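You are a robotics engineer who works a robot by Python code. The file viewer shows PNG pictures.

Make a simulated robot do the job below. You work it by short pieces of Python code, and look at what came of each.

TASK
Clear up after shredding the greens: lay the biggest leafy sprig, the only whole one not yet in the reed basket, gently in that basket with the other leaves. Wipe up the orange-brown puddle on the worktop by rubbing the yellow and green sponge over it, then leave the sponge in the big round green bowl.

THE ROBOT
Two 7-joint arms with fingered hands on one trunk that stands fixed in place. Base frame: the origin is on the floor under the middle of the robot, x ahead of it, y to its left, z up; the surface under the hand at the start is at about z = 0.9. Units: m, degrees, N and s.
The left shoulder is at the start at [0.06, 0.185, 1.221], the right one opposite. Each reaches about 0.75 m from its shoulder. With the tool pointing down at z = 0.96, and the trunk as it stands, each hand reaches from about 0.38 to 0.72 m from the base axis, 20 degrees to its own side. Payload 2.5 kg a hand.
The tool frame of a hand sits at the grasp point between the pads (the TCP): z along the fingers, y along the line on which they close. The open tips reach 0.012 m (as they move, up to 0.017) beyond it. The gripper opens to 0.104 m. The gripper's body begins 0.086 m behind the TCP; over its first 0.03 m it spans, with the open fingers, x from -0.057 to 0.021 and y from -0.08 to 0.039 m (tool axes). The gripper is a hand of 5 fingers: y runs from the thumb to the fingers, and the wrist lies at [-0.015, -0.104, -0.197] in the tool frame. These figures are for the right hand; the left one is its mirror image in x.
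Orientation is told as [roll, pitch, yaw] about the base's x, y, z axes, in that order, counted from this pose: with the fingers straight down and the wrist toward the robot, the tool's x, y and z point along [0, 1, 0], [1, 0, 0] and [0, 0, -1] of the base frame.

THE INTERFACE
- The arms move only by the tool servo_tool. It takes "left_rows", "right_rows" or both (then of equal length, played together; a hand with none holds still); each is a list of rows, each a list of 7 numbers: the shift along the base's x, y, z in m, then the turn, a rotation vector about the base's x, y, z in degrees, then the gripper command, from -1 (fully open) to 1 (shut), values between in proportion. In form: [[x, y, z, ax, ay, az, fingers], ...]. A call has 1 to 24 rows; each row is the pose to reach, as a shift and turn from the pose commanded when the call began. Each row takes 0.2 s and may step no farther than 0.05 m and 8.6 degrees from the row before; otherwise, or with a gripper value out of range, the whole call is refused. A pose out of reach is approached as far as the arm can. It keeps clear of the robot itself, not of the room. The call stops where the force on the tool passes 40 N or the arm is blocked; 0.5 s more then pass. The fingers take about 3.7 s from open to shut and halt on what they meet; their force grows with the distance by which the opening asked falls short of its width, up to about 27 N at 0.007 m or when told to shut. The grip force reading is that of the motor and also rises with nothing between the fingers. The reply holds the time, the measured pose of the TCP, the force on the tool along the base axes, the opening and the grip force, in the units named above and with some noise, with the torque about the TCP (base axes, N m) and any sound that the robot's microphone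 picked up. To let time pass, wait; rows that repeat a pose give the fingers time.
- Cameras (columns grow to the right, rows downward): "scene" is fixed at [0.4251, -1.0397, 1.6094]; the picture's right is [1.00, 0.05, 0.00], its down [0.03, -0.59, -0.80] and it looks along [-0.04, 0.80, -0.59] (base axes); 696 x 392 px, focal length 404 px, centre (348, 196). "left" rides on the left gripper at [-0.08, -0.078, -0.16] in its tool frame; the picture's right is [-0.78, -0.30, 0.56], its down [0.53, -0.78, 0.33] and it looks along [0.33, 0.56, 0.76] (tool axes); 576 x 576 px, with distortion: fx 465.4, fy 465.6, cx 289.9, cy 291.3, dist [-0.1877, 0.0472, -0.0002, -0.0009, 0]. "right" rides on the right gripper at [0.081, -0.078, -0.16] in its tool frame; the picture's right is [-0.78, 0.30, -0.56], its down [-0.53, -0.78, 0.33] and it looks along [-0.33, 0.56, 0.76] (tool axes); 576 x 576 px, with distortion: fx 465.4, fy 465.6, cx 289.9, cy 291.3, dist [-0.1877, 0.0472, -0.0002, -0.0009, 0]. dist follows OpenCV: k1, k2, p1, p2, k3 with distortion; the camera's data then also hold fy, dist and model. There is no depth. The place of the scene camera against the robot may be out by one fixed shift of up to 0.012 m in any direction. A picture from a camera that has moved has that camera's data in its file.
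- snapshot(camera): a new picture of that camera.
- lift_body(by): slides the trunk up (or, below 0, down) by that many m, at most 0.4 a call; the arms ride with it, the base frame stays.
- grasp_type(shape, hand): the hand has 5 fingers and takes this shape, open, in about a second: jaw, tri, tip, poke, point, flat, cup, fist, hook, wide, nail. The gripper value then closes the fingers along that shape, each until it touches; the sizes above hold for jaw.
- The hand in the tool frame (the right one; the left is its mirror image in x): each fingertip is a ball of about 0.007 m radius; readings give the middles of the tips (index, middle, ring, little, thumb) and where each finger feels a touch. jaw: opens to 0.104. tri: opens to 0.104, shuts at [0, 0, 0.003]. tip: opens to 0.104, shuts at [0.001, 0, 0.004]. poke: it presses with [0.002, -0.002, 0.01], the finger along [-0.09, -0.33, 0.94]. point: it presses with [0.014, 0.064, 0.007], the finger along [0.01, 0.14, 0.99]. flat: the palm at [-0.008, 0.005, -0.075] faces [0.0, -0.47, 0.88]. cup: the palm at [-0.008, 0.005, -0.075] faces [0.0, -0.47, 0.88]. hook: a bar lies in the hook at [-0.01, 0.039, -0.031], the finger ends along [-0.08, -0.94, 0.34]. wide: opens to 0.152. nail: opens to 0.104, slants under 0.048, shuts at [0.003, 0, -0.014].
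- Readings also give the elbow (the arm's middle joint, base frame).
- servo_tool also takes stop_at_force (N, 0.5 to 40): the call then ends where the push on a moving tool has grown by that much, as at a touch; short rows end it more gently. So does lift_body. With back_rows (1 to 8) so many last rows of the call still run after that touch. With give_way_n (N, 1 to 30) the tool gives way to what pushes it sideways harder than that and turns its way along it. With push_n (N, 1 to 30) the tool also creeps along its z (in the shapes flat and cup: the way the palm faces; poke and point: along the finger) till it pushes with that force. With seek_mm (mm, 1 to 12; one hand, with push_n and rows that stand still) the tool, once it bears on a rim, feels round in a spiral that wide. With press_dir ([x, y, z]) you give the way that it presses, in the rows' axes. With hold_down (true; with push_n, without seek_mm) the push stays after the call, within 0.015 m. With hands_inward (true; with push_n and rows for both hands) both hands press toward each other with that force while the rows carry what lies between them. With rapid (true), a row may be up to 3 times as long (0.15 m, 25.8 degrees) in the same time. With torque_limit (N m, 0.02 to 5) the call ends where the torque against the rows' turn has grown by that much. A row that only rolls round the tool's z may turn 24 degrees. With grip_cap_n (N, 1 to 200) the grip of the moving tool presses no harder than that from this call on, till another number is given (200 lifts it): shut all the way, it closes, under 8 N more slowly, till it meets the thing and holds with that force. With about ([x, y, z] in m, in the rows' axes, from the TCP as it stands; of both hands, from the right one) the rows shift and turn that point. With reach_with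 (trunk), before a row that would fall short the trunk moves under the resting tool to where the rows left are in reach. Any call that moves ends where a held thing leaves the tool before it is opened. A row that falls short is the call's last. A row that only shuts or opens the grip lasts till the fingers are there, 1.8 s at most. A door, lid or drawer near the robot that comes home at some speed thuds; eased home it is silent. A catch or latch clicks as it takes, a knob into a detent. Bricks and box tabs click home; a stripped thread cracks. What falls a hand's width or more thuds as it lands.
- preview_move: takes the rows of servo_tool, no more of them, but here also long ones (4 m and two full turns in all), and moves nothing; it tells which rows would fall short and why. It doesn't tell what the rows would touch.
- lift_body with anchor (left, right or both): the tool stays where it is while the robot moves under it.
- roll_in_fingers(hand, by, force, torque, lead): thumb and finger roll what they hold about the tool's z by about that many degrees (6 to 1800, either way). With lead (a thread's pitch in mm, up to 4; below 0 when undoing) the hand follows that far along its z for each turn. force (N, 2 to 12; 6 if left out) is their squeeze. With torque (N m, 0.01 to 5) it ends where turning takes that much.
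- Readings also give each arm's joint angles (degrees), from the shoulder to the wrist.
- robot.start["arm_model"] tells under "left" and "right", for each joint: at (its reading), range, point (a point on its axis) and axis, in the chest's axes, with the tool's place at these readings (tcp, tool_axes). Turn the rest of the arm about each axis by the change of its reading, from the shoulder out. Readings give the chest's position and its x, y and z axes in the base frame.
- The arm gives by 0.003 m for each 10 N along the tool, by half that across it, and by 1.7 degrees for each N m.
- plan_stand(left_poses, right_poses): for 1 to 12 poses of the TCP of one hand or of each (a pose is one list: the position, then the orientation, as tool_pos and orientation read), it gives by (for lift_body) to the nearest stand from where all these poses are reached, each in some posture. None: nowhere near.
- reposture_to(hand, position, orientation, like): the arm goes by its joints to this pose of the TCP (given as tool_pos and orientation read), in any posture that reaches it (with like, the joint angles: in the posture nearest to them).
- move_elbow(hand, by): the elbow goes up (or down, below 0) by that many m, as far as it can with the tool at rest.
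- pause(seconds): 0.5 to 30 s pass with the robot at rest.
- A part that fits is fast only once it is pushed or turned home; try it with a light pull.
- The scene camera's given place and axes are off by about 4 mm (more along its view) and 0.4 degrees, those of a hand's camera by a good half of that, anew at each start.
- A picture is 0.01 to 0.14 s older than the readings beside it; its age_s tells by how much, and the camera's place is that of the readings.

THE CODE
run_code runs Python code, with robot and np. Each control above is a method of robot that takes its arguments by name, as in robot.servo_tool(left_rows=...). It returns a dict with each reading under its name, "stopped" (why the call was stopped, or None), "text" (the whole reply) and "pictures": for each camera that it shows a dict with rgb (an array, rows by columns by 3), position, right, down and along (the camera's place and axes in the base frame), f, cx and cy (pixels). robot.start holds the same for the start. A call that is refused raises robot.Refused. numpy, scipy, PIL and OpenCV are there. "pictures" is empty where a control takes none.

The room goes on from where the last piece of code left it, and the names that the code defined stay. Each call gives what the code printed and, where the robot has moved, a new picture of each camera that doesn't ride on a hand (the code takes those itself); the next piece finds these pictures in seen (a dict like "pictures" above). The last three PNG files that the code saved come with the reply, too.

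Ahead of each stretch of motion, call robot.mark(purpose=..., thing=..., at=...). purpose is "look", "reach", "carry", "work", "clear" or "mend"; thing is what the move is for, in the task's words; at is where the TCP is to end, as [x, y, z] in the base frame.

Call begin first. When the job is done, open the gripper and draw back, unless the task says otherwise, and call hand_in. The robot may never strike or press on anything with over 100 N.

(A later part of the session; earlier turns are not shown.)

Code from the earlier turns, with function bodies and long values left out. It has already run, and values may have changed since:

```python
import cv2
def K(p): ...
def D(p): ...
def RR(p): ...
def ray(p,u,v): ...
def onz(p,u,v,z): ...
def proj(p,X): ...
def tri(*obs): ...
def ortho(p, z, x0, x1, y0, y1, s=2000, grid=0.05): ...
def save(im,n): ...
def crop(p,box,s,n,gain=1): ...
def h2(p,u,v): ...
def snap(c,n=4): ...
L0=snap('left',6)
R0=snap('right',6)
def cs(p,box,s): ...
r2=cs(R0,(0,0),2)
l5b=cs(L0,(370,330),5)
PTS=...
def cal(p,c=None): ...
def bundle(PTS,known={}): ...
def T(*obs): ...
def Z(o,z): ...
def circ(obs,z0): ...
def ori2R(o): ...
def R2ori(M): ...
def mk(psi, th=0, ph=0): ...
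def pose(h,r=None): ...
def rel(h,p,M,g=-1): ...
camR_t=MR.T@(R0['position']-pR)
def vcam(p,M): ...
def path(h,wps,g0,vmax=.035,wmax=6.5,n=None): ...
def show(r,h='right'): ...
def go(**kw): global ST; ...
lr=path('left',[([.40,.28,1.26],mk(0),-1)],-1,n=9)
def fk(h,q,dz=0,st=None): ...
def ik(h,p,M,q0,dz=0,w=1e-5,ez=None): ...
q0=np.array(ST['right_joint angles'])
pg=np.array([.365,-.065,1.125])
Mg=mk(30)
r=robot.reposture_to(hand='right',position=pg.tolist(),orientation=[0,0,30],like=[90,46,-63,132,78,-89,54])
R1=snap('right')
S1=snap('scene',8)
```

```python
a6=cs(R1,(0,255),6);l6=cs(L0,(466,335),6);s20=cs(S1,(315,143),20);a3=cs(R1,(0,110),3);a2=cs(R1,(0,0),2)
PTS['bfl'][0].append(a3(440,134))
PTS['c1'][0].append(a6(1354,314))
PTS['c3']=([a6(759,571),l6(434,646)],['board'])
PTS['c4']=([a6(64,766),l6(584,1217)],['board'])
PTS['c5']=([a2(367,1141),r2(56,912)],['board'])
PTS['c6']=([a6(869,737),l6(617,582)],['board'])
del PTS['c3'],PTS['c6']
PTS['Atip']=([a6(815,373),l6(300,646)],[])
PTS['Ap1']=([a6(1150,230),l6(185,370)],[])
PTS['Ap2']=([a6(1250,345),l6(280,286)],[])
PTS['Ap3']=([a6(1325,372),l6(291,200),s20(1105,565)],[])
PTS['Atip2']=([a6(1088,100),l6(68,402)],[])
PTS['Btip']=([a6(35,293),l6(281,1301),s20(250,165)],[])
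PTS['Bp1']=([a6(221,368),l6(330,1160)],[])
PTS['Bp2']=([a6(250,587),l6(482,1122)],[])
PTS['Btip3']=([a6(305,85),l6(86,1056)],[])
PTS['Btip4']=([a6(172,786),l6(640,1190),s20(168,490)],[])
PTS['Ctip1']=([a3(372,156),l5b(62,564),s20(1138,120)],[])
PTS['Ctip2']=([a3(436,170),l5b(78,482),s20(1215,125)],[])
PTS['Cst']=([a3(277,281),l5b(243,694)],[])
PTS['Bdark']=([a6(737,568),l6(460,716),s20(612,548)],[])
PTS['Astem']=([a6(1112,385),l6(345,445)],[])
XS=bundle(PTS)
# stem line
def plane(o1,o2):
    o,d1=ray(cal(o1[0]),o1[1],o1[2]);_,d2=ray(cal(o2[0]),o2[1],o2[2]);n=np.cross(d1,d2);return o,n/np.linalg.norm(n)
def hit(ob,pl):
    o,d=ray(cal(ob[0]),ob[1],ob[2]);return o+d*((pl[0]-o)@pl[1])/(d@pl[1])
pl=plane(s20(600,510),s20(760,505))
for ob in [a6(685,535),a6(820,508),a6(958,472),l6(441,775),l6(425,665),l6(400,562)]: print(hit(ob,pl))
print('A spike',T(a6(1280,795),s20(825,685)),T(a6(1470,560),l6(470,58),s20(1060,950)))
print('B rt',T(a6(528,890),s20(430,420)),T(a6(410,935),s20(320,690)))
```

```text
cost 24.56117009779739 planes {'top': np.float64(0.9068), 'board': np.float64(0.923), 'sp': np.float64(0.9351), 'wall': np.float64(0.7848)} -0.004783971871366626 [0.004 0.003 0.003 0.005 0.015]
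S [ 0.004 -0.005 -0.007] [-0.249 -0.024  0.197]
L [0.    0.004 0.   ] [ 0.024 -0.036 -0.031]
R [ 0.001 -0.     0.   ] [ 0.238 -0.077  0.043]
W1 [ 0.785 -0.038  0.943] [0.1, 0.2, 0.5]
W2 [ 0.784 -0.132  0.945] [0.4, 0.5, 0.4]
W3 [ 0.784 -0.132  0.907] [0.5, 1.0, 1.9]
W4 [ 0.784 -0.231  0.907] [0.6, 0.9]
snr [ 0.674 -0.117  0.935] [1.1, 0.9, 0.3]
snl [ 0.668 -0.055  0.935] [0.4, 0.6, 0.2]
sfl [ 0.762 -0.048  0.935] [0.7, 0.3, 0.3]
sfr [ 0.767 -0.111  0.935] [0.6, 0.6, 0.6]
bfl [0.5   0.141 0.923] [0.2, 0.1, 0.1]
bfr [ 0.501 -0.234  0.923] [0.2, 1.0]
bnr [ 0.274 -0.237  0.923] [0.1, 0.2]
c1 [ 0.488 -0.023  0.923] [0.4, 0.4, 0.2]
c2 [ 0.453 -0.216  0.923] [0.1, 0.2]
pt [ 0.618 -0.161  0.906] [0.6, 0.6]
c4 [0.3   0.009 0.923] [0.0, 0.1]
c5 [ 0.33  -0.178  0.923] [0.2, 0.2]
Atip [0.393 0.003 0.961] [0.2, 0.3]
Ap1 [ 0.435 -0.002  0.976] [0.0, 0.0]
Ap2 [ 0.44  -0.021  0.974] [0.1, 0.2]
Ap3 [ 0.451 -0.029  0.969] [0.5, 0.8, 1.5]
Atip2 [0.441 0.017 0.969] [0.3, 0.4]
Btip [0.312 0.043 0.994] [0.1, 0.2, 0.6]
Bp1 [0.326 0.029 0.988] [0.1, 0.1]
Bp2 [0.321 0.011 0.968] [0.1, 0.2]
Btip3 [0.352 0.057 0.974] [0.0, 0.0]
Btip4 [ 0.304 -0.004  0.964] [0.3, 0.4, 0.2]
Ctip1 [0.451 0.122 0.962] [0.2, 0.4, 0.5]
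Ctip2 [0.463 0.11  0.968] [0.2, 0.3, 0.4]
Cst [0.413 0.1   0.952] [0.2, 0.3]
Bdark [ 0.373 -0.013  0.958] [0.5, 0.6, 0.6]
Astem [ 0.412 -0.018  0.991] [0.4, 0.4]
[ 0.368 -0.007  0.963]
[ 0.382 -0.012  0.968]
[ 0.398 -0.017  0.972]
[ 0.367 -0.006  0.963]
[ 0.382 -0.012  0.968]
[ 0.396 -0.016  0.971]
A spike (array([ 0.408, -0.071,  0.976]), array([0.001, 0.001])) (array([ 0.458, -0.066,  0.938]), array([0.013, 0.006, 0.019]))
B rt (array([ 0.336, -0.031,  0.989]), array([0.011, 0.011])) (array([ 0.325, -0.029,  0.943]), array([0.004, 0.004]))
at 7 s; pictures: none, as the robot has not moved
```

```python
def G(w): return float(np.clip(1-2*w/.104,-1,1))
print(robot.preview_move(right_rows=[rel('right',[.379,-.011,1.04],mk(82)),rel('right',[.379,-.011,.97],mk(82)),rel('right',[.379,-.011,1.09],mk(82)),rel('right',[.46,-.44,1.09],mk(55)),rel('right',[.46,-.44,.98],mk(55))])['text'])
robot.mark(purpose="reach",thing="biggest leafy sprig",at=[.379,-.011,.97])
ST=robot.grasp_type(shape='tip',hand='right');show(ST)
r=go(right_rows=path('right',[([.379,-.011,1.045],mk(82),G(.07))],-1));show(r)
R2=snap('right');R2['name']='R'
crop(R2,(0,0,576,576),2,'r.png',1.3)
save(np.hstack([ortho(cal(S1),.95,.2,.65,-.72,-.27,1500),ortho(cal(R0),.95,.2,.65,-.72,-.27,1500)]),'o.png')
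```

```text
every row is in reach
right fingertips at the last pose, as now bent (base frame): [[0.489, -0.389, 0.977], [0.503, -0.398, 0.976], [0.517, -0.408, 0.98], [0.528, -0.418, 0.999], [0.426, -0.488, 0.977]]
stopped None clock 7.7
  right_tool_pos [0.3648, -0.0651, 1.1255]
  right_orientation [-0.1, 0.2, 30.1]
  right_ft_force [-0.5, 0.1, -0.1]
  right_torque [0.03, 0.02, -0.02]
  right_gripper_width 0.1034
  right_grip_force 0.0
  right_shape tip
  right_fingertips [[0.0017, 0.0575, 0.0025], [-0.0095, -0.0033, -0.046], [-0.0247, -0.0073, -0.051], [-0.037, -0.008, -0.0562], [0.0008, -0.0591, 0.0023]]
  right_joint angles [88.8, 46.1, -61.0, 132.7, 77.9, -90.2, 54.0]
  right_elbow [0.2602, -0.3669, 1.2253]
  chest position [0.0031, 0.0013, 1.2206]
stopped None clock 10.2
  right_tool_pos [0.3789, -0.0095, 1.0435]
  right_orientation [0.2, 0.0, 82.2]
  right_ft_force [-0.3, -0.1, 0.4]
  right_torque [0.0, -0.02, 0.01]
  right_gripper_width 0.0671
  right_grip_force 0.0
  right_shape tip
  right_fingertips [[-0.0003, 0.0418, 0.0039], [-0.0087, -0.0033, -0.0475], [-0.0253, -0.0066, -0.0561], [-0.0365, -0.0079, -0.0617], [-0.0009, -0.0416, 0.003]]
  right_joint angles [72.9, 38.5, -64.5, 112.8, 90.5, -72.1, -11.9]
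  right_elbow [0.2772, -0.3372, 1.162]
  right joints allow a turn about the tool's z of [170.0, -160.0]
  chest position [0.0035, 0.0017, 1.2206]
at 10 s; pictures: scene, r.png, o.png
```

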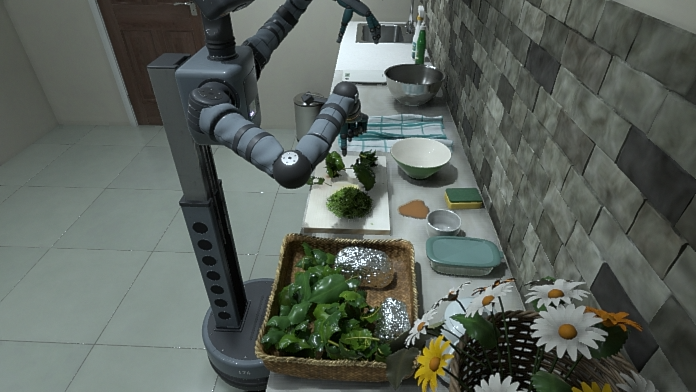

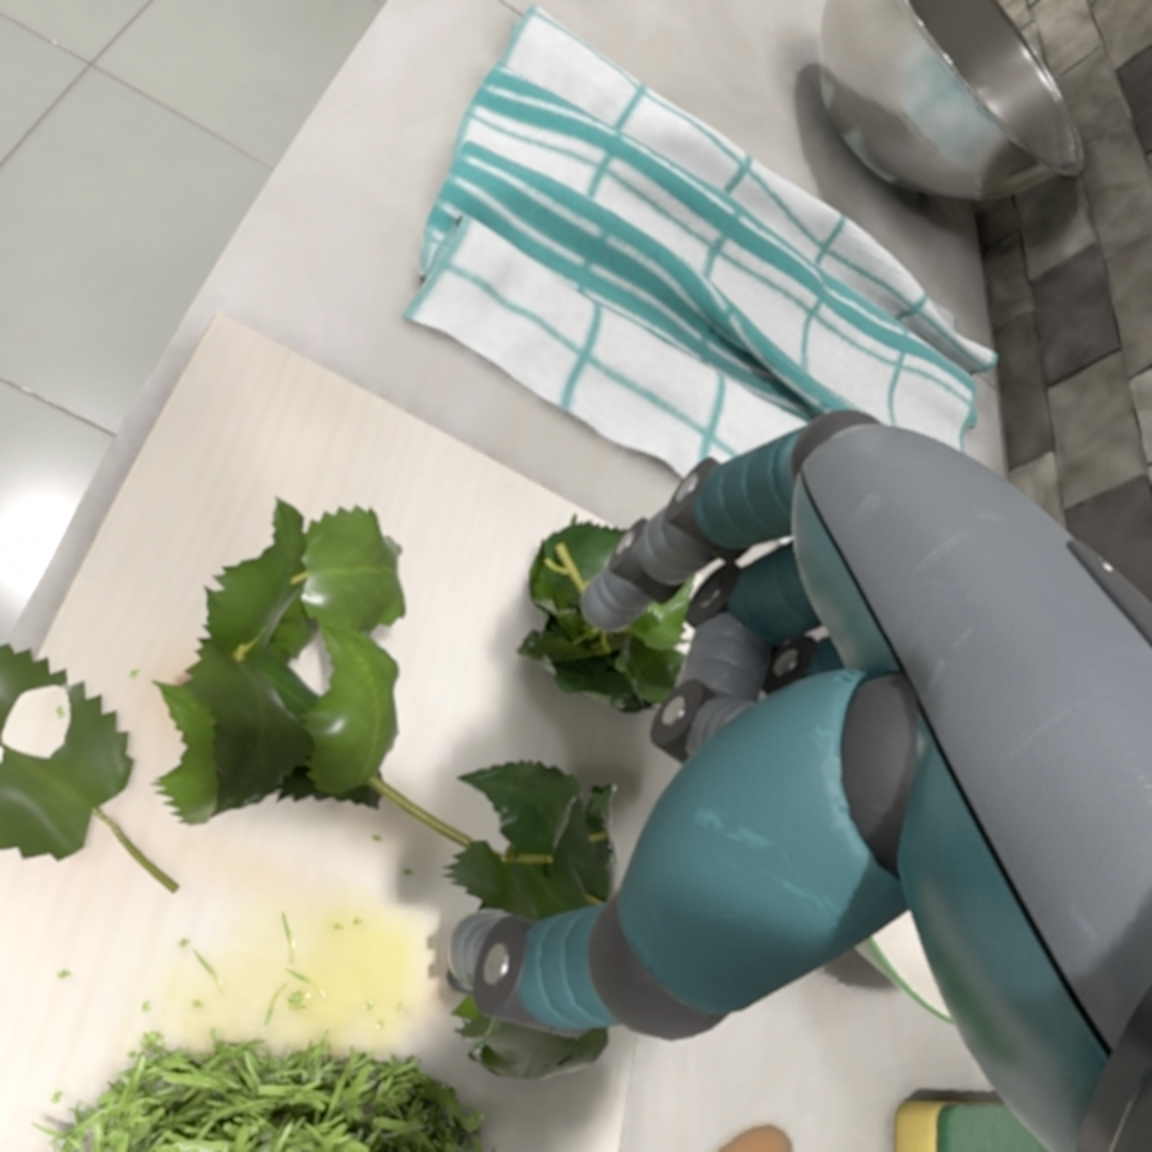

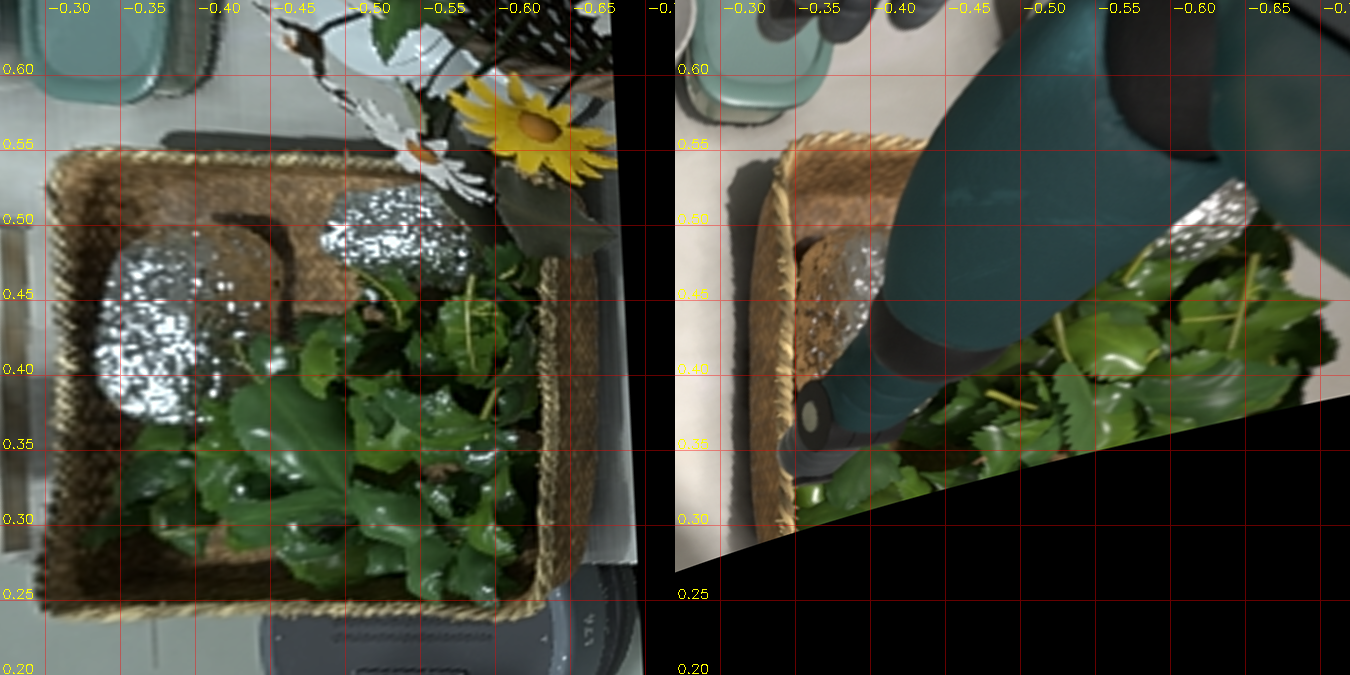

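```python
crop(R2,(60,235,330,480),5,'r2.png',1.5)
b2=cs(R2,(0,0),2)
PTS['Atip'][0].append(b2(457,777));PTS['Btip'][0].append(b2(277,496));PTS['Bp2'][0].append(b2(240,654));PTS['Bp1'][0].append(b2(299,577));PTS['c4'][0].append(b2(134,673));PTS['Btip4'][0].append(b2(153,682));PTS['Cst'][0].append(b2(560,545))
PTS['c7']=([b2(407,872),a6(867,571)],['board']);PTS['c8']=([b2(376,838),a6(759,571)],['board']);PTS['c9']=([b2(297,999),a6(904,960)],['board'])
PTS['Dst']=([b2(178,890),a2(182,848),s20(345,855)],[])
XS=bundle(PTS)
for pl in [plane(a6(685,535),a6(958,472)),plane(s20(600,510),s20(760,505))]:
    print([hit(ob,pl) for ob in [b2(374,781),b2(420,813),b2(470,843)]])
p,M=pose('right')
for ob in [b2(655,745),b2(680,762),b2(672,712),b2(700,605),b2(688,620)]:
    print(M.T@(hit(ob,(p+M@[-.004,0,0],M[:,0]))-p))
print('B leaf edge',T(b2(398,690),a6(590,385)),T(b2(378,765),a6(683,530)))
print('A near edge',T(b2(446,873),a6(952,522)))
```

```text
cost 31.491317199312622 planes {'top': np.float64(0.9039), 'board': np.float64(0.9194), 'sp': np.float64(0.9323), 'wall': np.float64(0.7913)} -0.004884046950069525 [0.003 0.002 0.003 0.003 0.015]
S [ 0.007 -0.003 -0.014] [-0.235 -0.027  0.305]
L [-0.001  0.003  0.001] [-0.008  0.137  0.003]
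R [ 0.001 -0.001  0.002] [ 0.06  -0.102  0.017]
W1 [ 0.791 -0.035  0.94 ] [0.1, 0.2, 0.5]
W2 [ 0.791 -0.13   0.943] [0.4, 0.5, 0.4]
W3 [ 0.79  -0.13   0.904] [0.5, 1.0, 1.9]
W4 [ 0.79  -0.23   0.904] [0.6, 1.0]
snr [ 0.679 -0.116  0.932] [1.0, 0.9, 0.3]
snl [ 0.674 -0.053  0.933] [0.4, 0.6, 0.2]
sfl [ 0.768 -0.046  0.933] [0.7, 0.3, 0.4]
sfr [ 0.773 -0.109  0.932] [0.6, 0.6, 0.5]
bfl [0.504 0.145 0.92 ] [0.3, 0.1, 0.2]
bfr [ 0.505 -0.233  0.919] [0.2, 0.9]
bnr [ 0.276 -0.237  0.919] [0.0, 0.1]
c1 [ 0.492 -0.02   0.92 ] [0.4, 0.5, 0.2]
c2 [ 0.457 -0.215  0.92 ] [0.1, 0.3]
pt [ 0.623 -0.16   0.904] [0.6, 0.6]
c4 [0.302 0.011 0.919] [0.3, 0.1, 0.2]
c5 [ 0.332 -0.177  0.919] [0.4, 0.3]
Atip [0.395 0.006 0.96 ] [0.5, 0.3, 0.3]
Ap1 [ 0.438 -0.     0.973] [0.0, 0.0]
Ap2 [ 0.443 -0.019  0.972] [0.1, 0.1]
Ap3 [ 0.454 -0.027  0.966] [0.5, 0.8, 1.5]
Atip2 [0.444 0.019 0.967] [0.3, 0.4]
Btip [0.314 0.045 0.993] [0.2, 0.3, 1.0, 0.5]
Bp1 [0.328 0.032 0.983] [0.5, 0.3, 0.3]
Bp2 [0.323 0.013 0.965] [0.1, 0.3, 0.3]
Btip3 [0.354 0.06  0.972] [0.0, 0.1]
Btip4 [ 0.306 -0.002  0.96 ] [0.8, 0.3, 0.2, 0.3]
Ctip1 [0.454 0.125 0.959] [0.3, 0.4, 0.5]
Ctip2 [0.466 0.113 0.965] [0.2, 0.4, 0.4]
Cst [0.416 0.103 0.949] [0.3, 0.3, 0.1]
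Bdark [ 0.376 -0.01   0.955] [0.4, 0.5, 0.6]
Astem [ 0.414 -0.016  0.988] [0.4, 0.5]
c7 [ 0.404 -0.017  0.919] [0.2, 0.3]
c8 [ 0.39  -0.01   0.919] [0.1, 0.1]
c9 [ 0.38  -0.064  0.919] [0.7, 1.0]
Dst [ 0.336 -0.044  0.922] [0.4, 0.7, 0.2]
[array([ 0.37 , -0.005,  0.962]), array([ 0.385, -0.009,  0.964]), array([ 0.399, -0.015,  0.971])]
[array([ 0.371, -0.004,  0.96 ]), array([ 0.385, -0.01 ,  0.964]), array([ 0.4  , -0.014,  0.968])]
[-0.004 -0.003 -0.03 ]
[-0.004 -0.009 -0.039]
[-0.004  0.003 -0.033]
[-0.004  0.028 -0.032]
[-0.004  0.025 -0.029]
B leaf edge (array([0.361, 0.012, 0.988]), array([0., 0.])) (array([ 0.364, -0.006,  0.979]), array([0., 0.]))
A near edge (array([ 0.407, -0.018,  0.942]), array([0., 0.]))
at 10 s; pictures: r2.png
```

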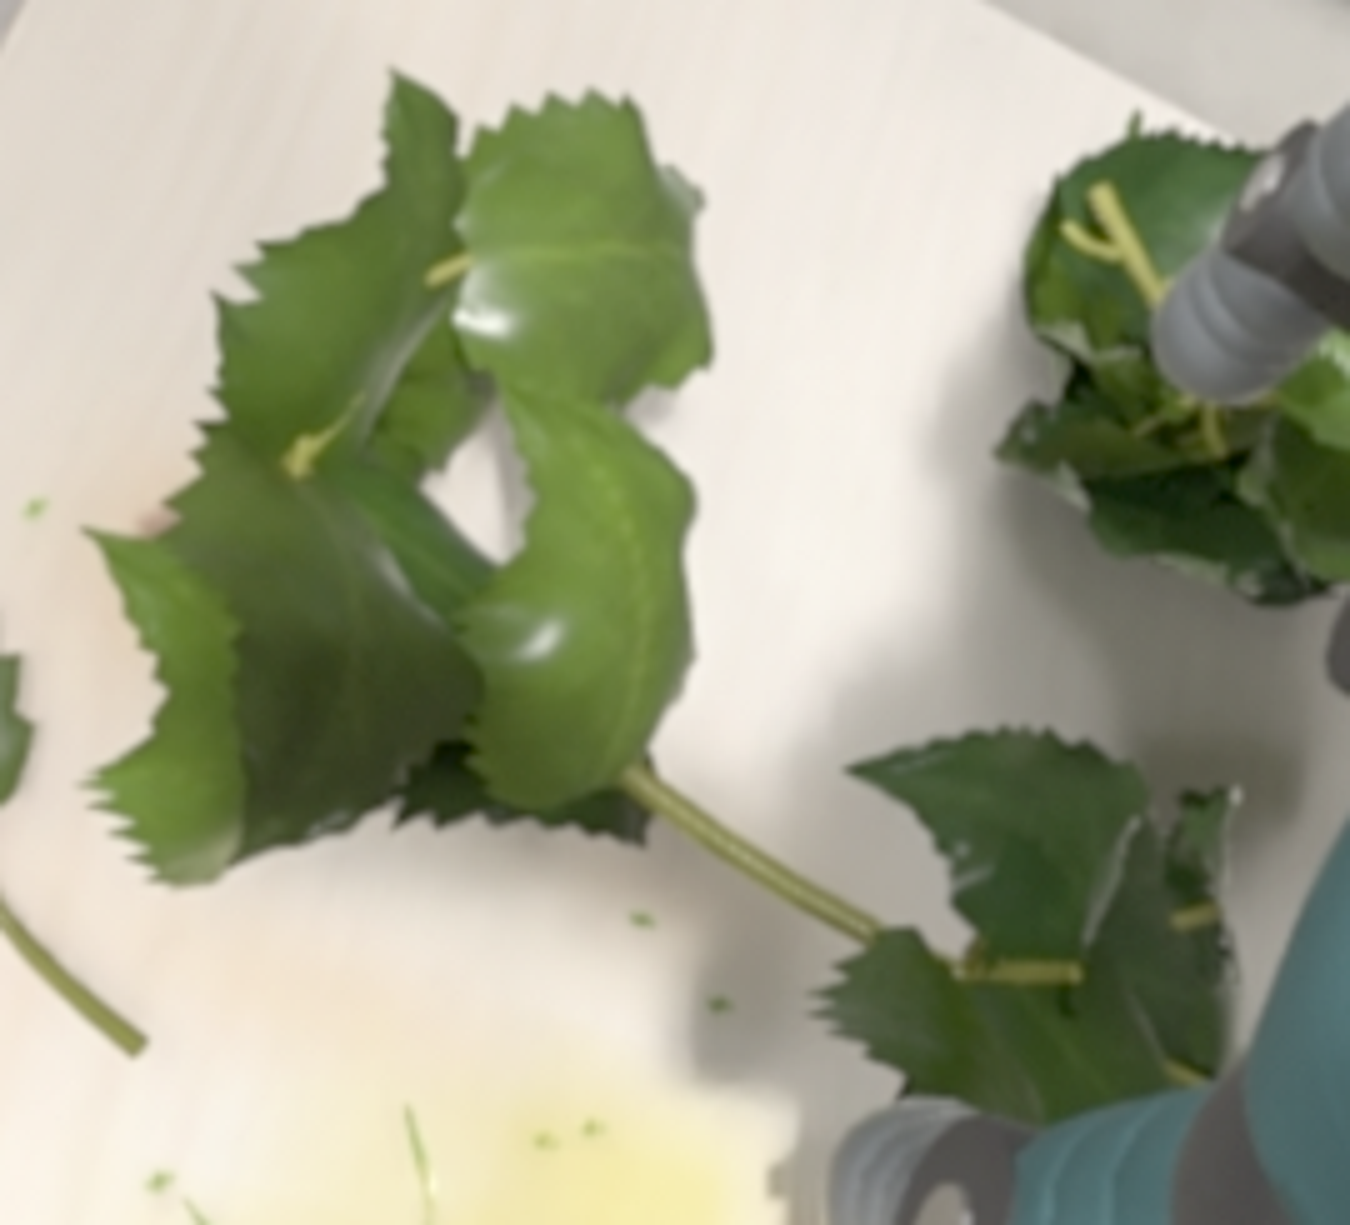

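```python
robot.mark(purpose="reach",thing="biggest leafy sprig",at=[.381,-.008,.966])
r=go(right_rows=path('right',[([.381,-.008,1.01],mk(82),G(.06)),([.381,-.008,.966],mk(82),G(.05))],G(.07),n=8),stop_at_force=2.5);show(r)
R3=snap('right');R3['name']='R'
im=cv2.resize(R3['rgb'],(1152,1152),interpolation=cv2.INTER_CUBIC)
for u,v in proj(cal(R3),[XS[k] for k in ['Atip','Btip','Bp2','Bdark','Btip4','Astem']]+[[.382,-.0085,.964]]): cv2.circle(im,(int(2*u+1),int(2*v+1)),5,(255,0,0),1)
save(im,'r.png')
S2=snap('scene',4);S2['name']='S';crop(S2,(305,120,395,200),12,'s.png',1.5)
```

```text
stopped stopped in row 8 (right hand): the force on the tool changed by as much as was asked; the commanded pose now lies on the row's line, as far along as the tool got clock 14.2
  right_tool_pos [0.3817, -0.0103, 0.9683]
  right_orientation [0.2, -0.1, 82.2]
  right_ft_force [-0.2, -0.2, 0.7]
  right_torque [-0.01, -0.06, -0.02]
  right_gripper_width 0.0506
  right_grip_force 0.1
  right_shape tip
  right_fingertips [[-0.0005, 0.0313, 0.0039], [-0.0087, -0.0033, -0.0475], [-0.0249, -0.007, -0.0549], [-0.0365, -0.0079, -0.0617], [0.0007, -0.0334, 0.0024]]
  right_touch [None, None, [-0.0283, 0.014, -0.0293], None, None]
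  right_joint angles [64.3, 39.5, -70.4, 111.2, 82.6, -63.4, -16.7]
  right_elbow [0.2619, -0.3411, 1.1307]
  right joints allow a turn about the tool's z of [160.0, -170.0]
  chest position [0.0033, 0.0016, 1.2204]
at 14 s; pictures: scene, r.png, s.png
```

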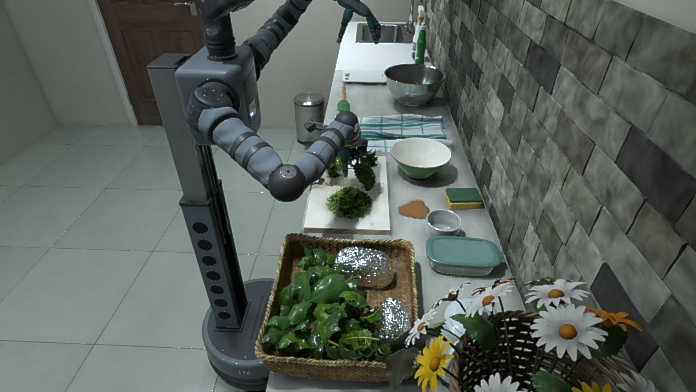

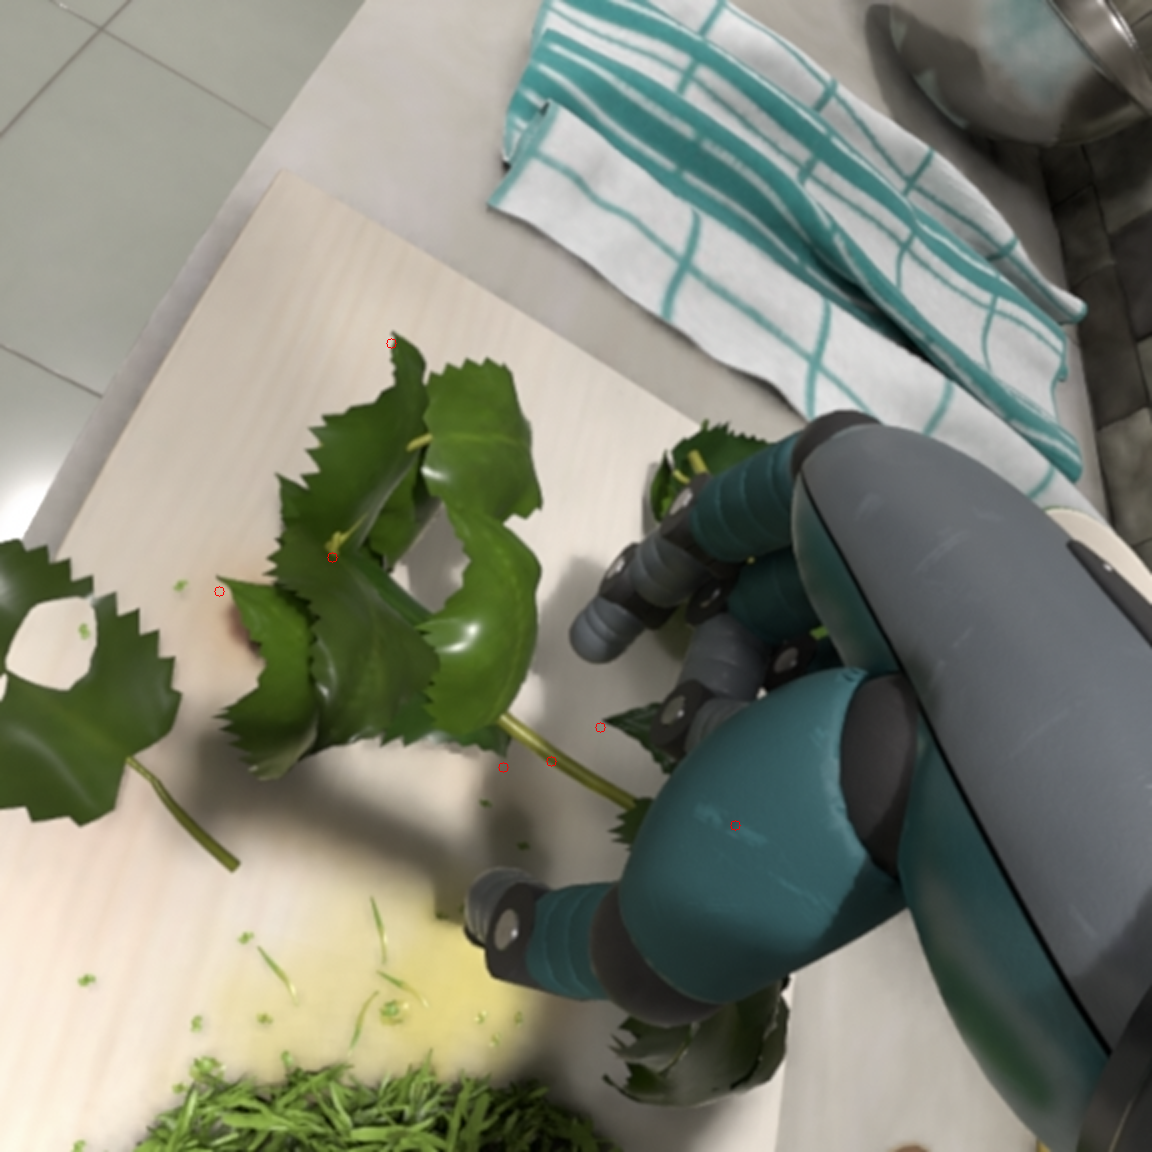

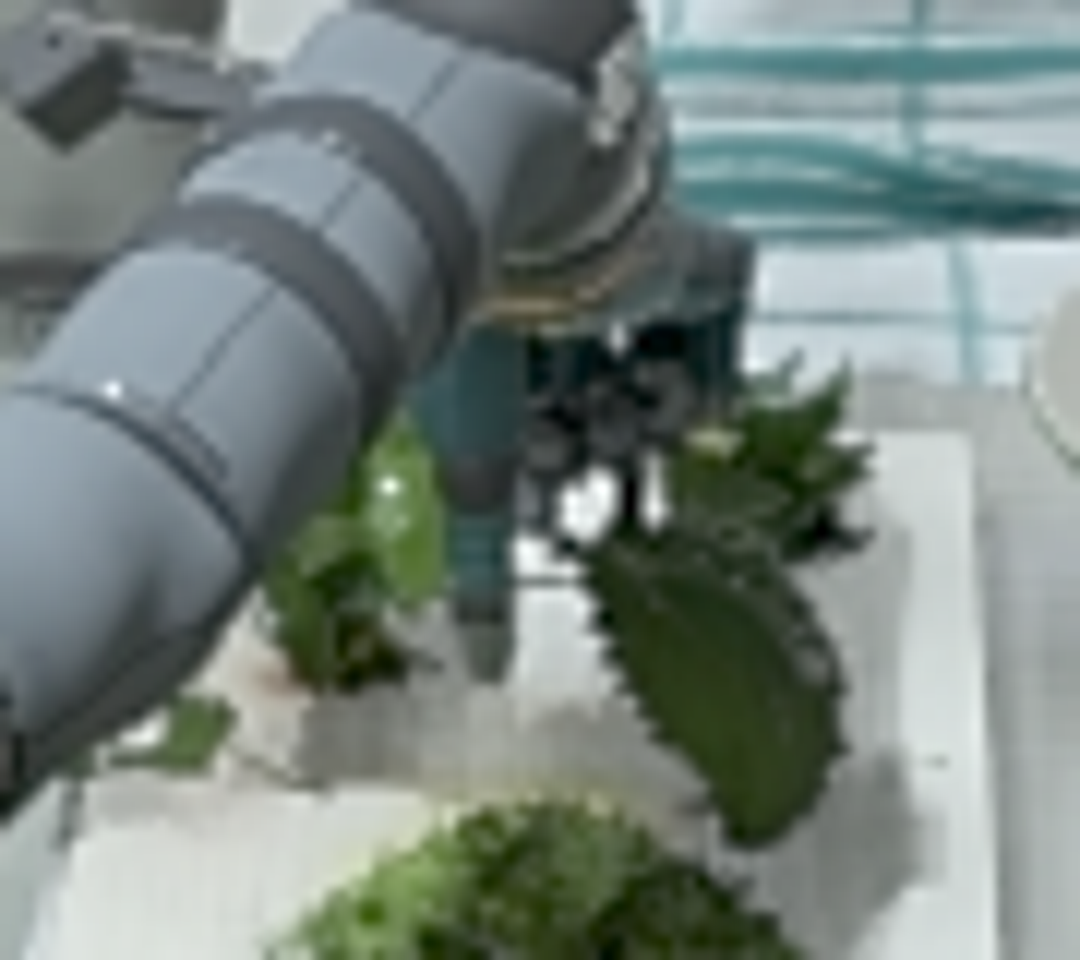

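```python
c2=cs(R3,(0,0),2)
for k,uv in dict(c4=(180,585),c7=(523,846),c8=(485,803),c9=(393,1010),Dst=(238,868),Btip=(391,331),Bp2=(335,545),Btip4=(214,575),Bdark=(505,757),Atip=(601,720)).items():
    print(k,proj(cal(R3),XS[k])[0]*2+1-uv)
p,M=pose('right');tips=np.array(ST['right_fingertips'])@M.T+p
print(tips,proj(cal(R3),tips)*2+1)
for pl in [plane(a6(685,535),a6(958,472)),plane(s20(600,510),s20(760,505)),plane(cs(S2,(305,120),12)(520,581),cs(S2,(305,120),12)(580,579))]:
    print([hit(ob,pl) for ob in [c2(503,720),c2(555,760),c2(633,803)]])
```

```text
c4 [ 2.032 11.19 ]
c7 [-1.705  6.461]
c8 [-1.291  6.872]
c9 [-1.203  5.799]
Dst [2.064 7.908]
Btip [ 0.851 12.944]
Bp2 [-2.387 12.7  ]
Btip4 [ 5.081 16.517]
Bdark [-1.364 10.091]
Atip [-0.378  7.641]
[[ 0.386  0.021  0.964]
 [ 0.39  -0.015  1.016]
 [ 0.406 -0.021  1.023]
 [ 0.417 -0.023  1.03 ]
 [ 0.376 -0.043  0.966]] [[593.443 648.971]
 [744.05  754.642]
 [835.38  807.721]
 [908.053 834.365]
 [497.306 915.959]]
[array([ 0.368, -0.005,  0.966]), array([ 0.381, -0.009,  0.967]), array([ 0.397, -0.015,  0.975])]
[array([ 0.371, -0.002,  0.958]), array([ 0.383, -0.007,  0.963]), array([ 0.403, -0.011,  0.967])]
[array([ 0.371, -0.002,  0.958]), array([ 0.383, -0.007,  0.963]), array([ 0.403, -0.011,  0.967])]
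at 14 s; pictures: none, as the robot has not moved
```

```python
r=go(right_rows=[[0,.002,0,0,0,0,1]]*3,grip_cap_n=4);show(r)
R4=snap('right',2);R4['name']='R';crop(R4,(0,0,576,576),2,'r.png',1.3)
```

```text
stopped None clock 15.3
  right_tool_pos [0.3804, -0.0069, 0.9682]
  right_orientation [0.2, -0.1, 82.1]
  right_ft_force [-0.2, 0.0, 1.4]
  right_mean force [-0.1, -0.21, 0.57]
  right_torque [-0.01, -0.03, -0.02]
  right_gripper_width 0.0273
  right_grip_force 0.1
  right_shape tip
  right_fingertips [[0.0004, 0.0193, 0.0036], [-0.0087, -0.0033, -0.0475], [-0.0249, -0.007, -0.0549], [-0.0365, -0.0079, -0.0617], [0.0015, -0.0231, 0.0031]]
  right_touch [None, None, [-0.0256, 0.0077, -0.0292], None, None]
  right_joint angles [64.4, 39.1, -70.5, 111.1, 82.4, -63.4, -16.5]
  right_elbow [0.2639, -0.3408, 1.13]
  right joints allow a turn about the tool's z of [160.0, -170.0]
  chest position [0.0033, 0.0016, 1.2204]
at 16 s; pictures: scene, r.png
```

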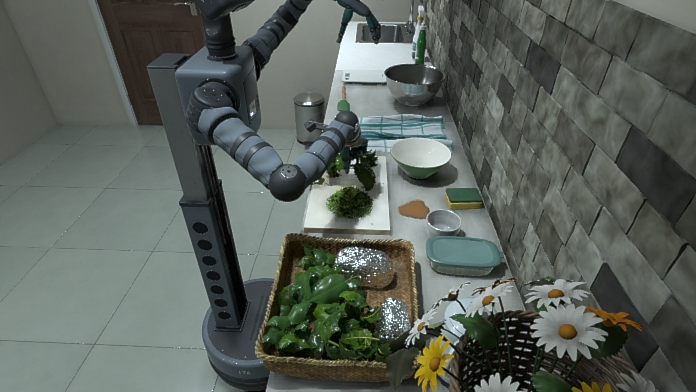

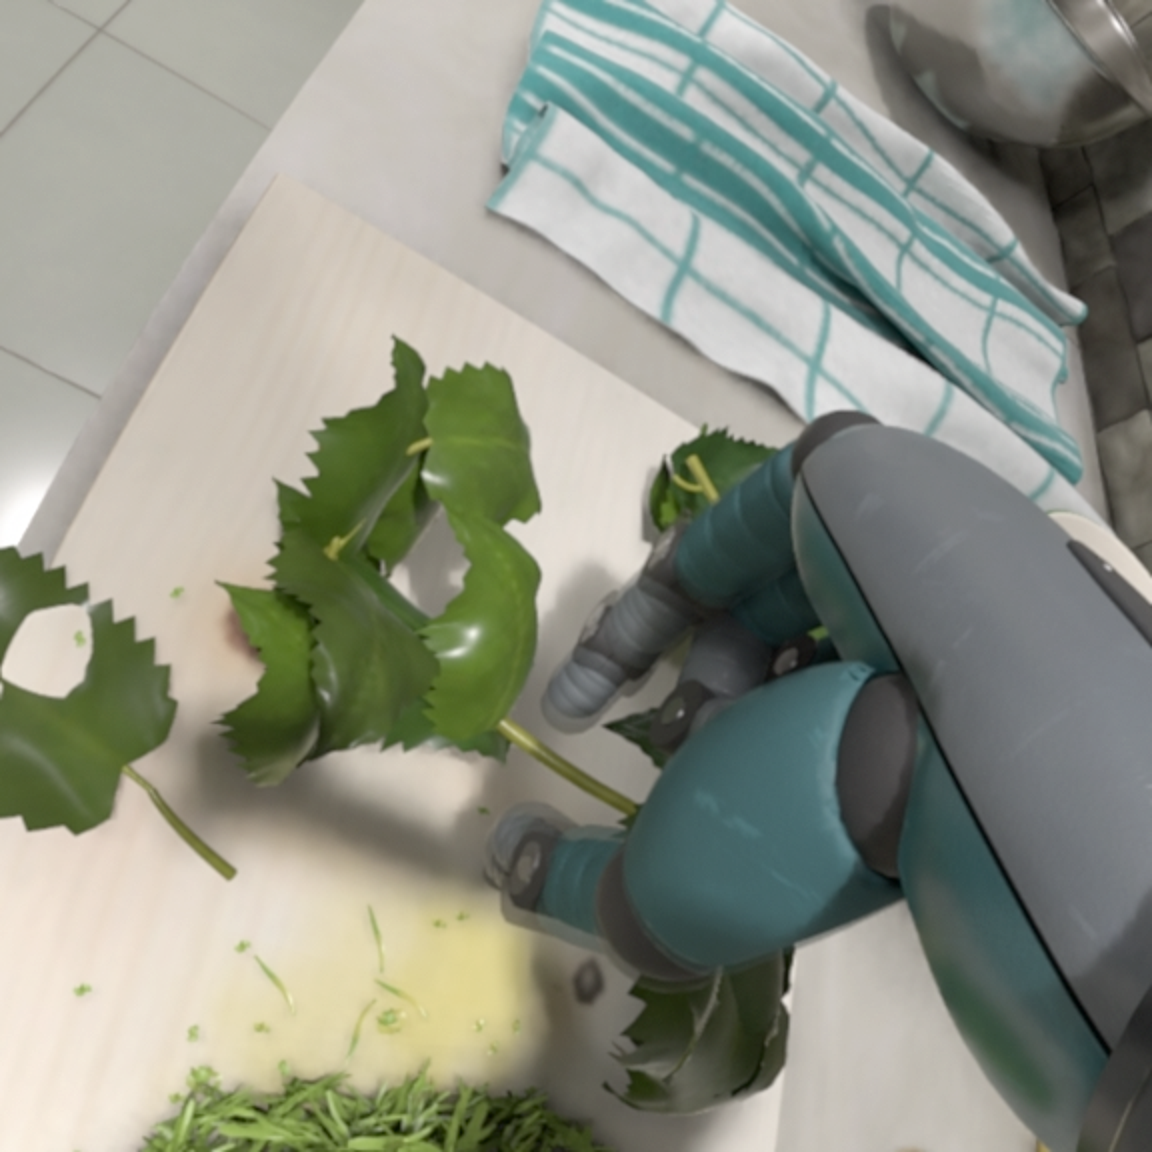

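```python
r=robot.snapshot(camera='right');print(r['text'])
if 'right_gripper_width' not in r:
    r=robot.pause(seconds=.5);show(r)
ST=r
R4=snap('right',2);R4['name']='R';crop(R4,(0,0,576,576),2,'r.png',1.3)
```

```text
taken
stopped None clock 16.5
  right_tool_pos [0.3804, -0.0072, 0.9682]
  right_orientation [0.2, -0.1, 82.1]
  right_ft_force [0.5, -0.5, 1.1]
  right_mean force [-0.56, 0.14, 0.75]
  right_torque [0.0, -0.02, 0.01]
  right_gripper_width 0.0002
  right_grip_force 3.1
  right_shape tip
  right_fingertips [[0.0012, 0.0052, 0.005], [-0.0087, -0.0033, -0.0475], [-0.0249, -0.007, -0.0549], [-0.0365, -0.0079, -0.0617], [-0.0004, -0.0102, 0.0039]]
  right_touch [[0.0014, 0.0002, 0.0038], None, [-0.0259, 0.0073, -0.0299], None, [-0.0007, -0.003, 0.0035]]
  right_joint angles [64.4, 39.1, -70.5, 111.1, 82.4, -63.4, -16.5]
  right_elbow [0.2639, -0.3408, 1.13]
  chest position [0.0033, 0.0015, 1.2204]
at 16 s; pictures: scene, r.png
```

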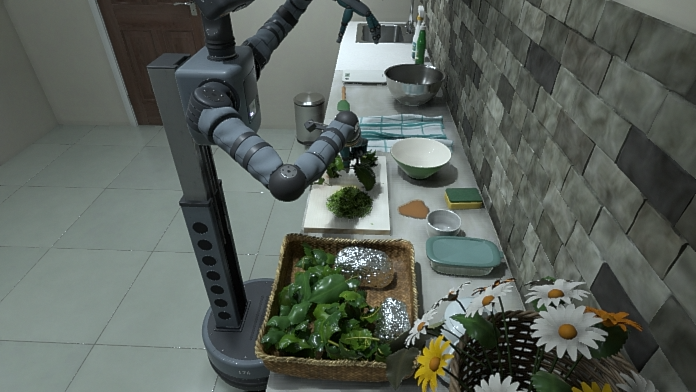

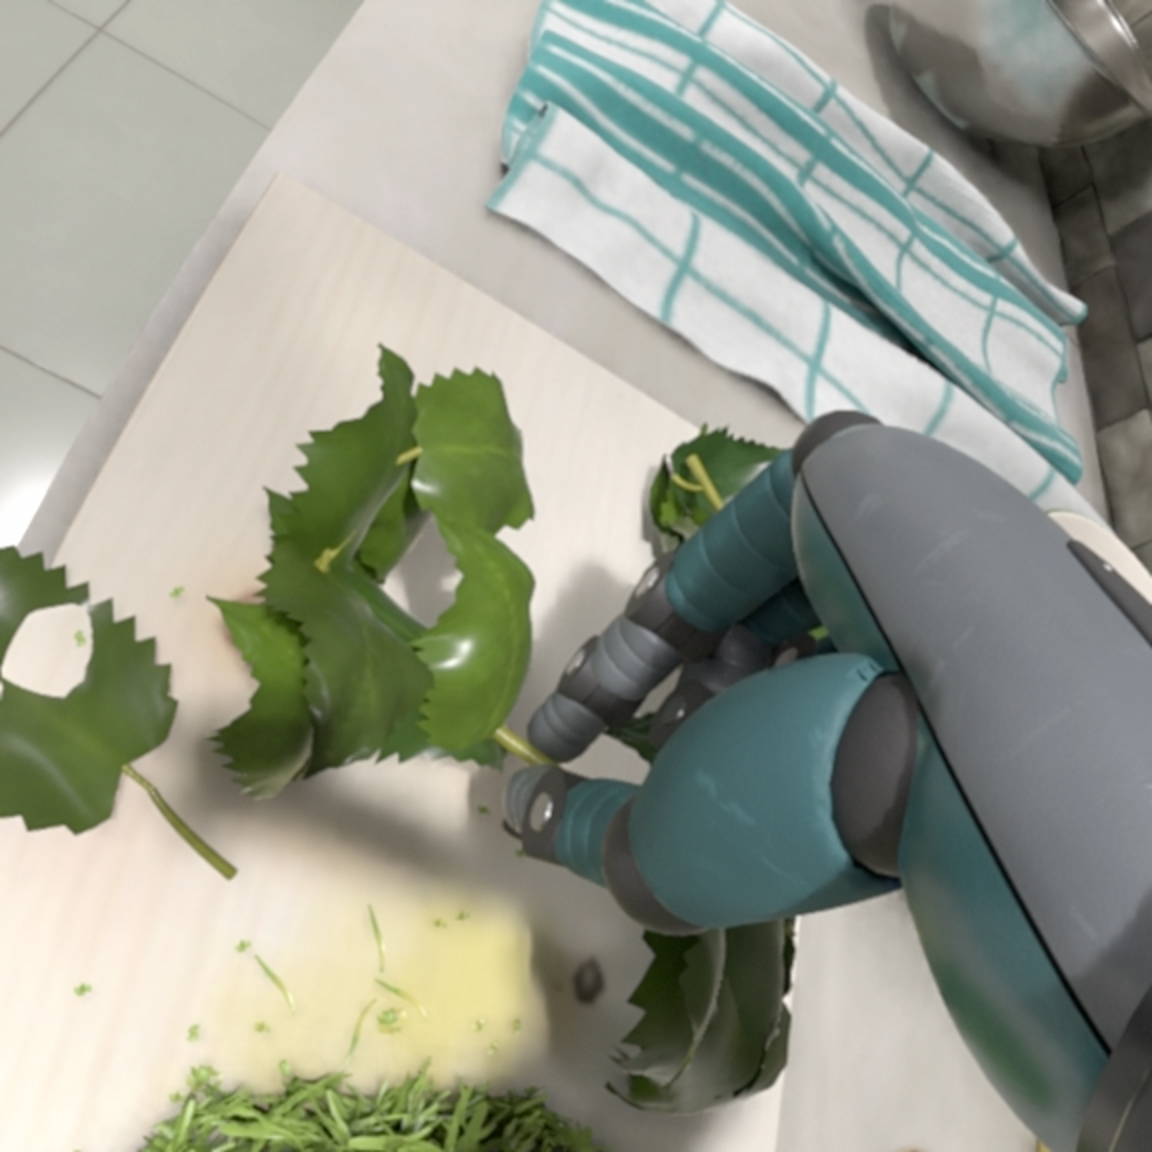

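```python
crop(R0,(170,310,490,576),4,'r.png',1.5)
crop(S1,(250,228,430,372),8,'b.png',1.4)
print(Z((S1,420,327),1.1),Z((S1,420,327),1.05),Z((S1,388,362),1.1),Z((S1,388,362),1.05))
```

```text
[ 0.525 -0.668  1.1  ] [ 0.534 -0.631  1.05 ] [ 0.475 -0.728  1.1  ] [ 0.479 -0.697  1.05 ]
at 16 s; pictures: r.png, b.png
```

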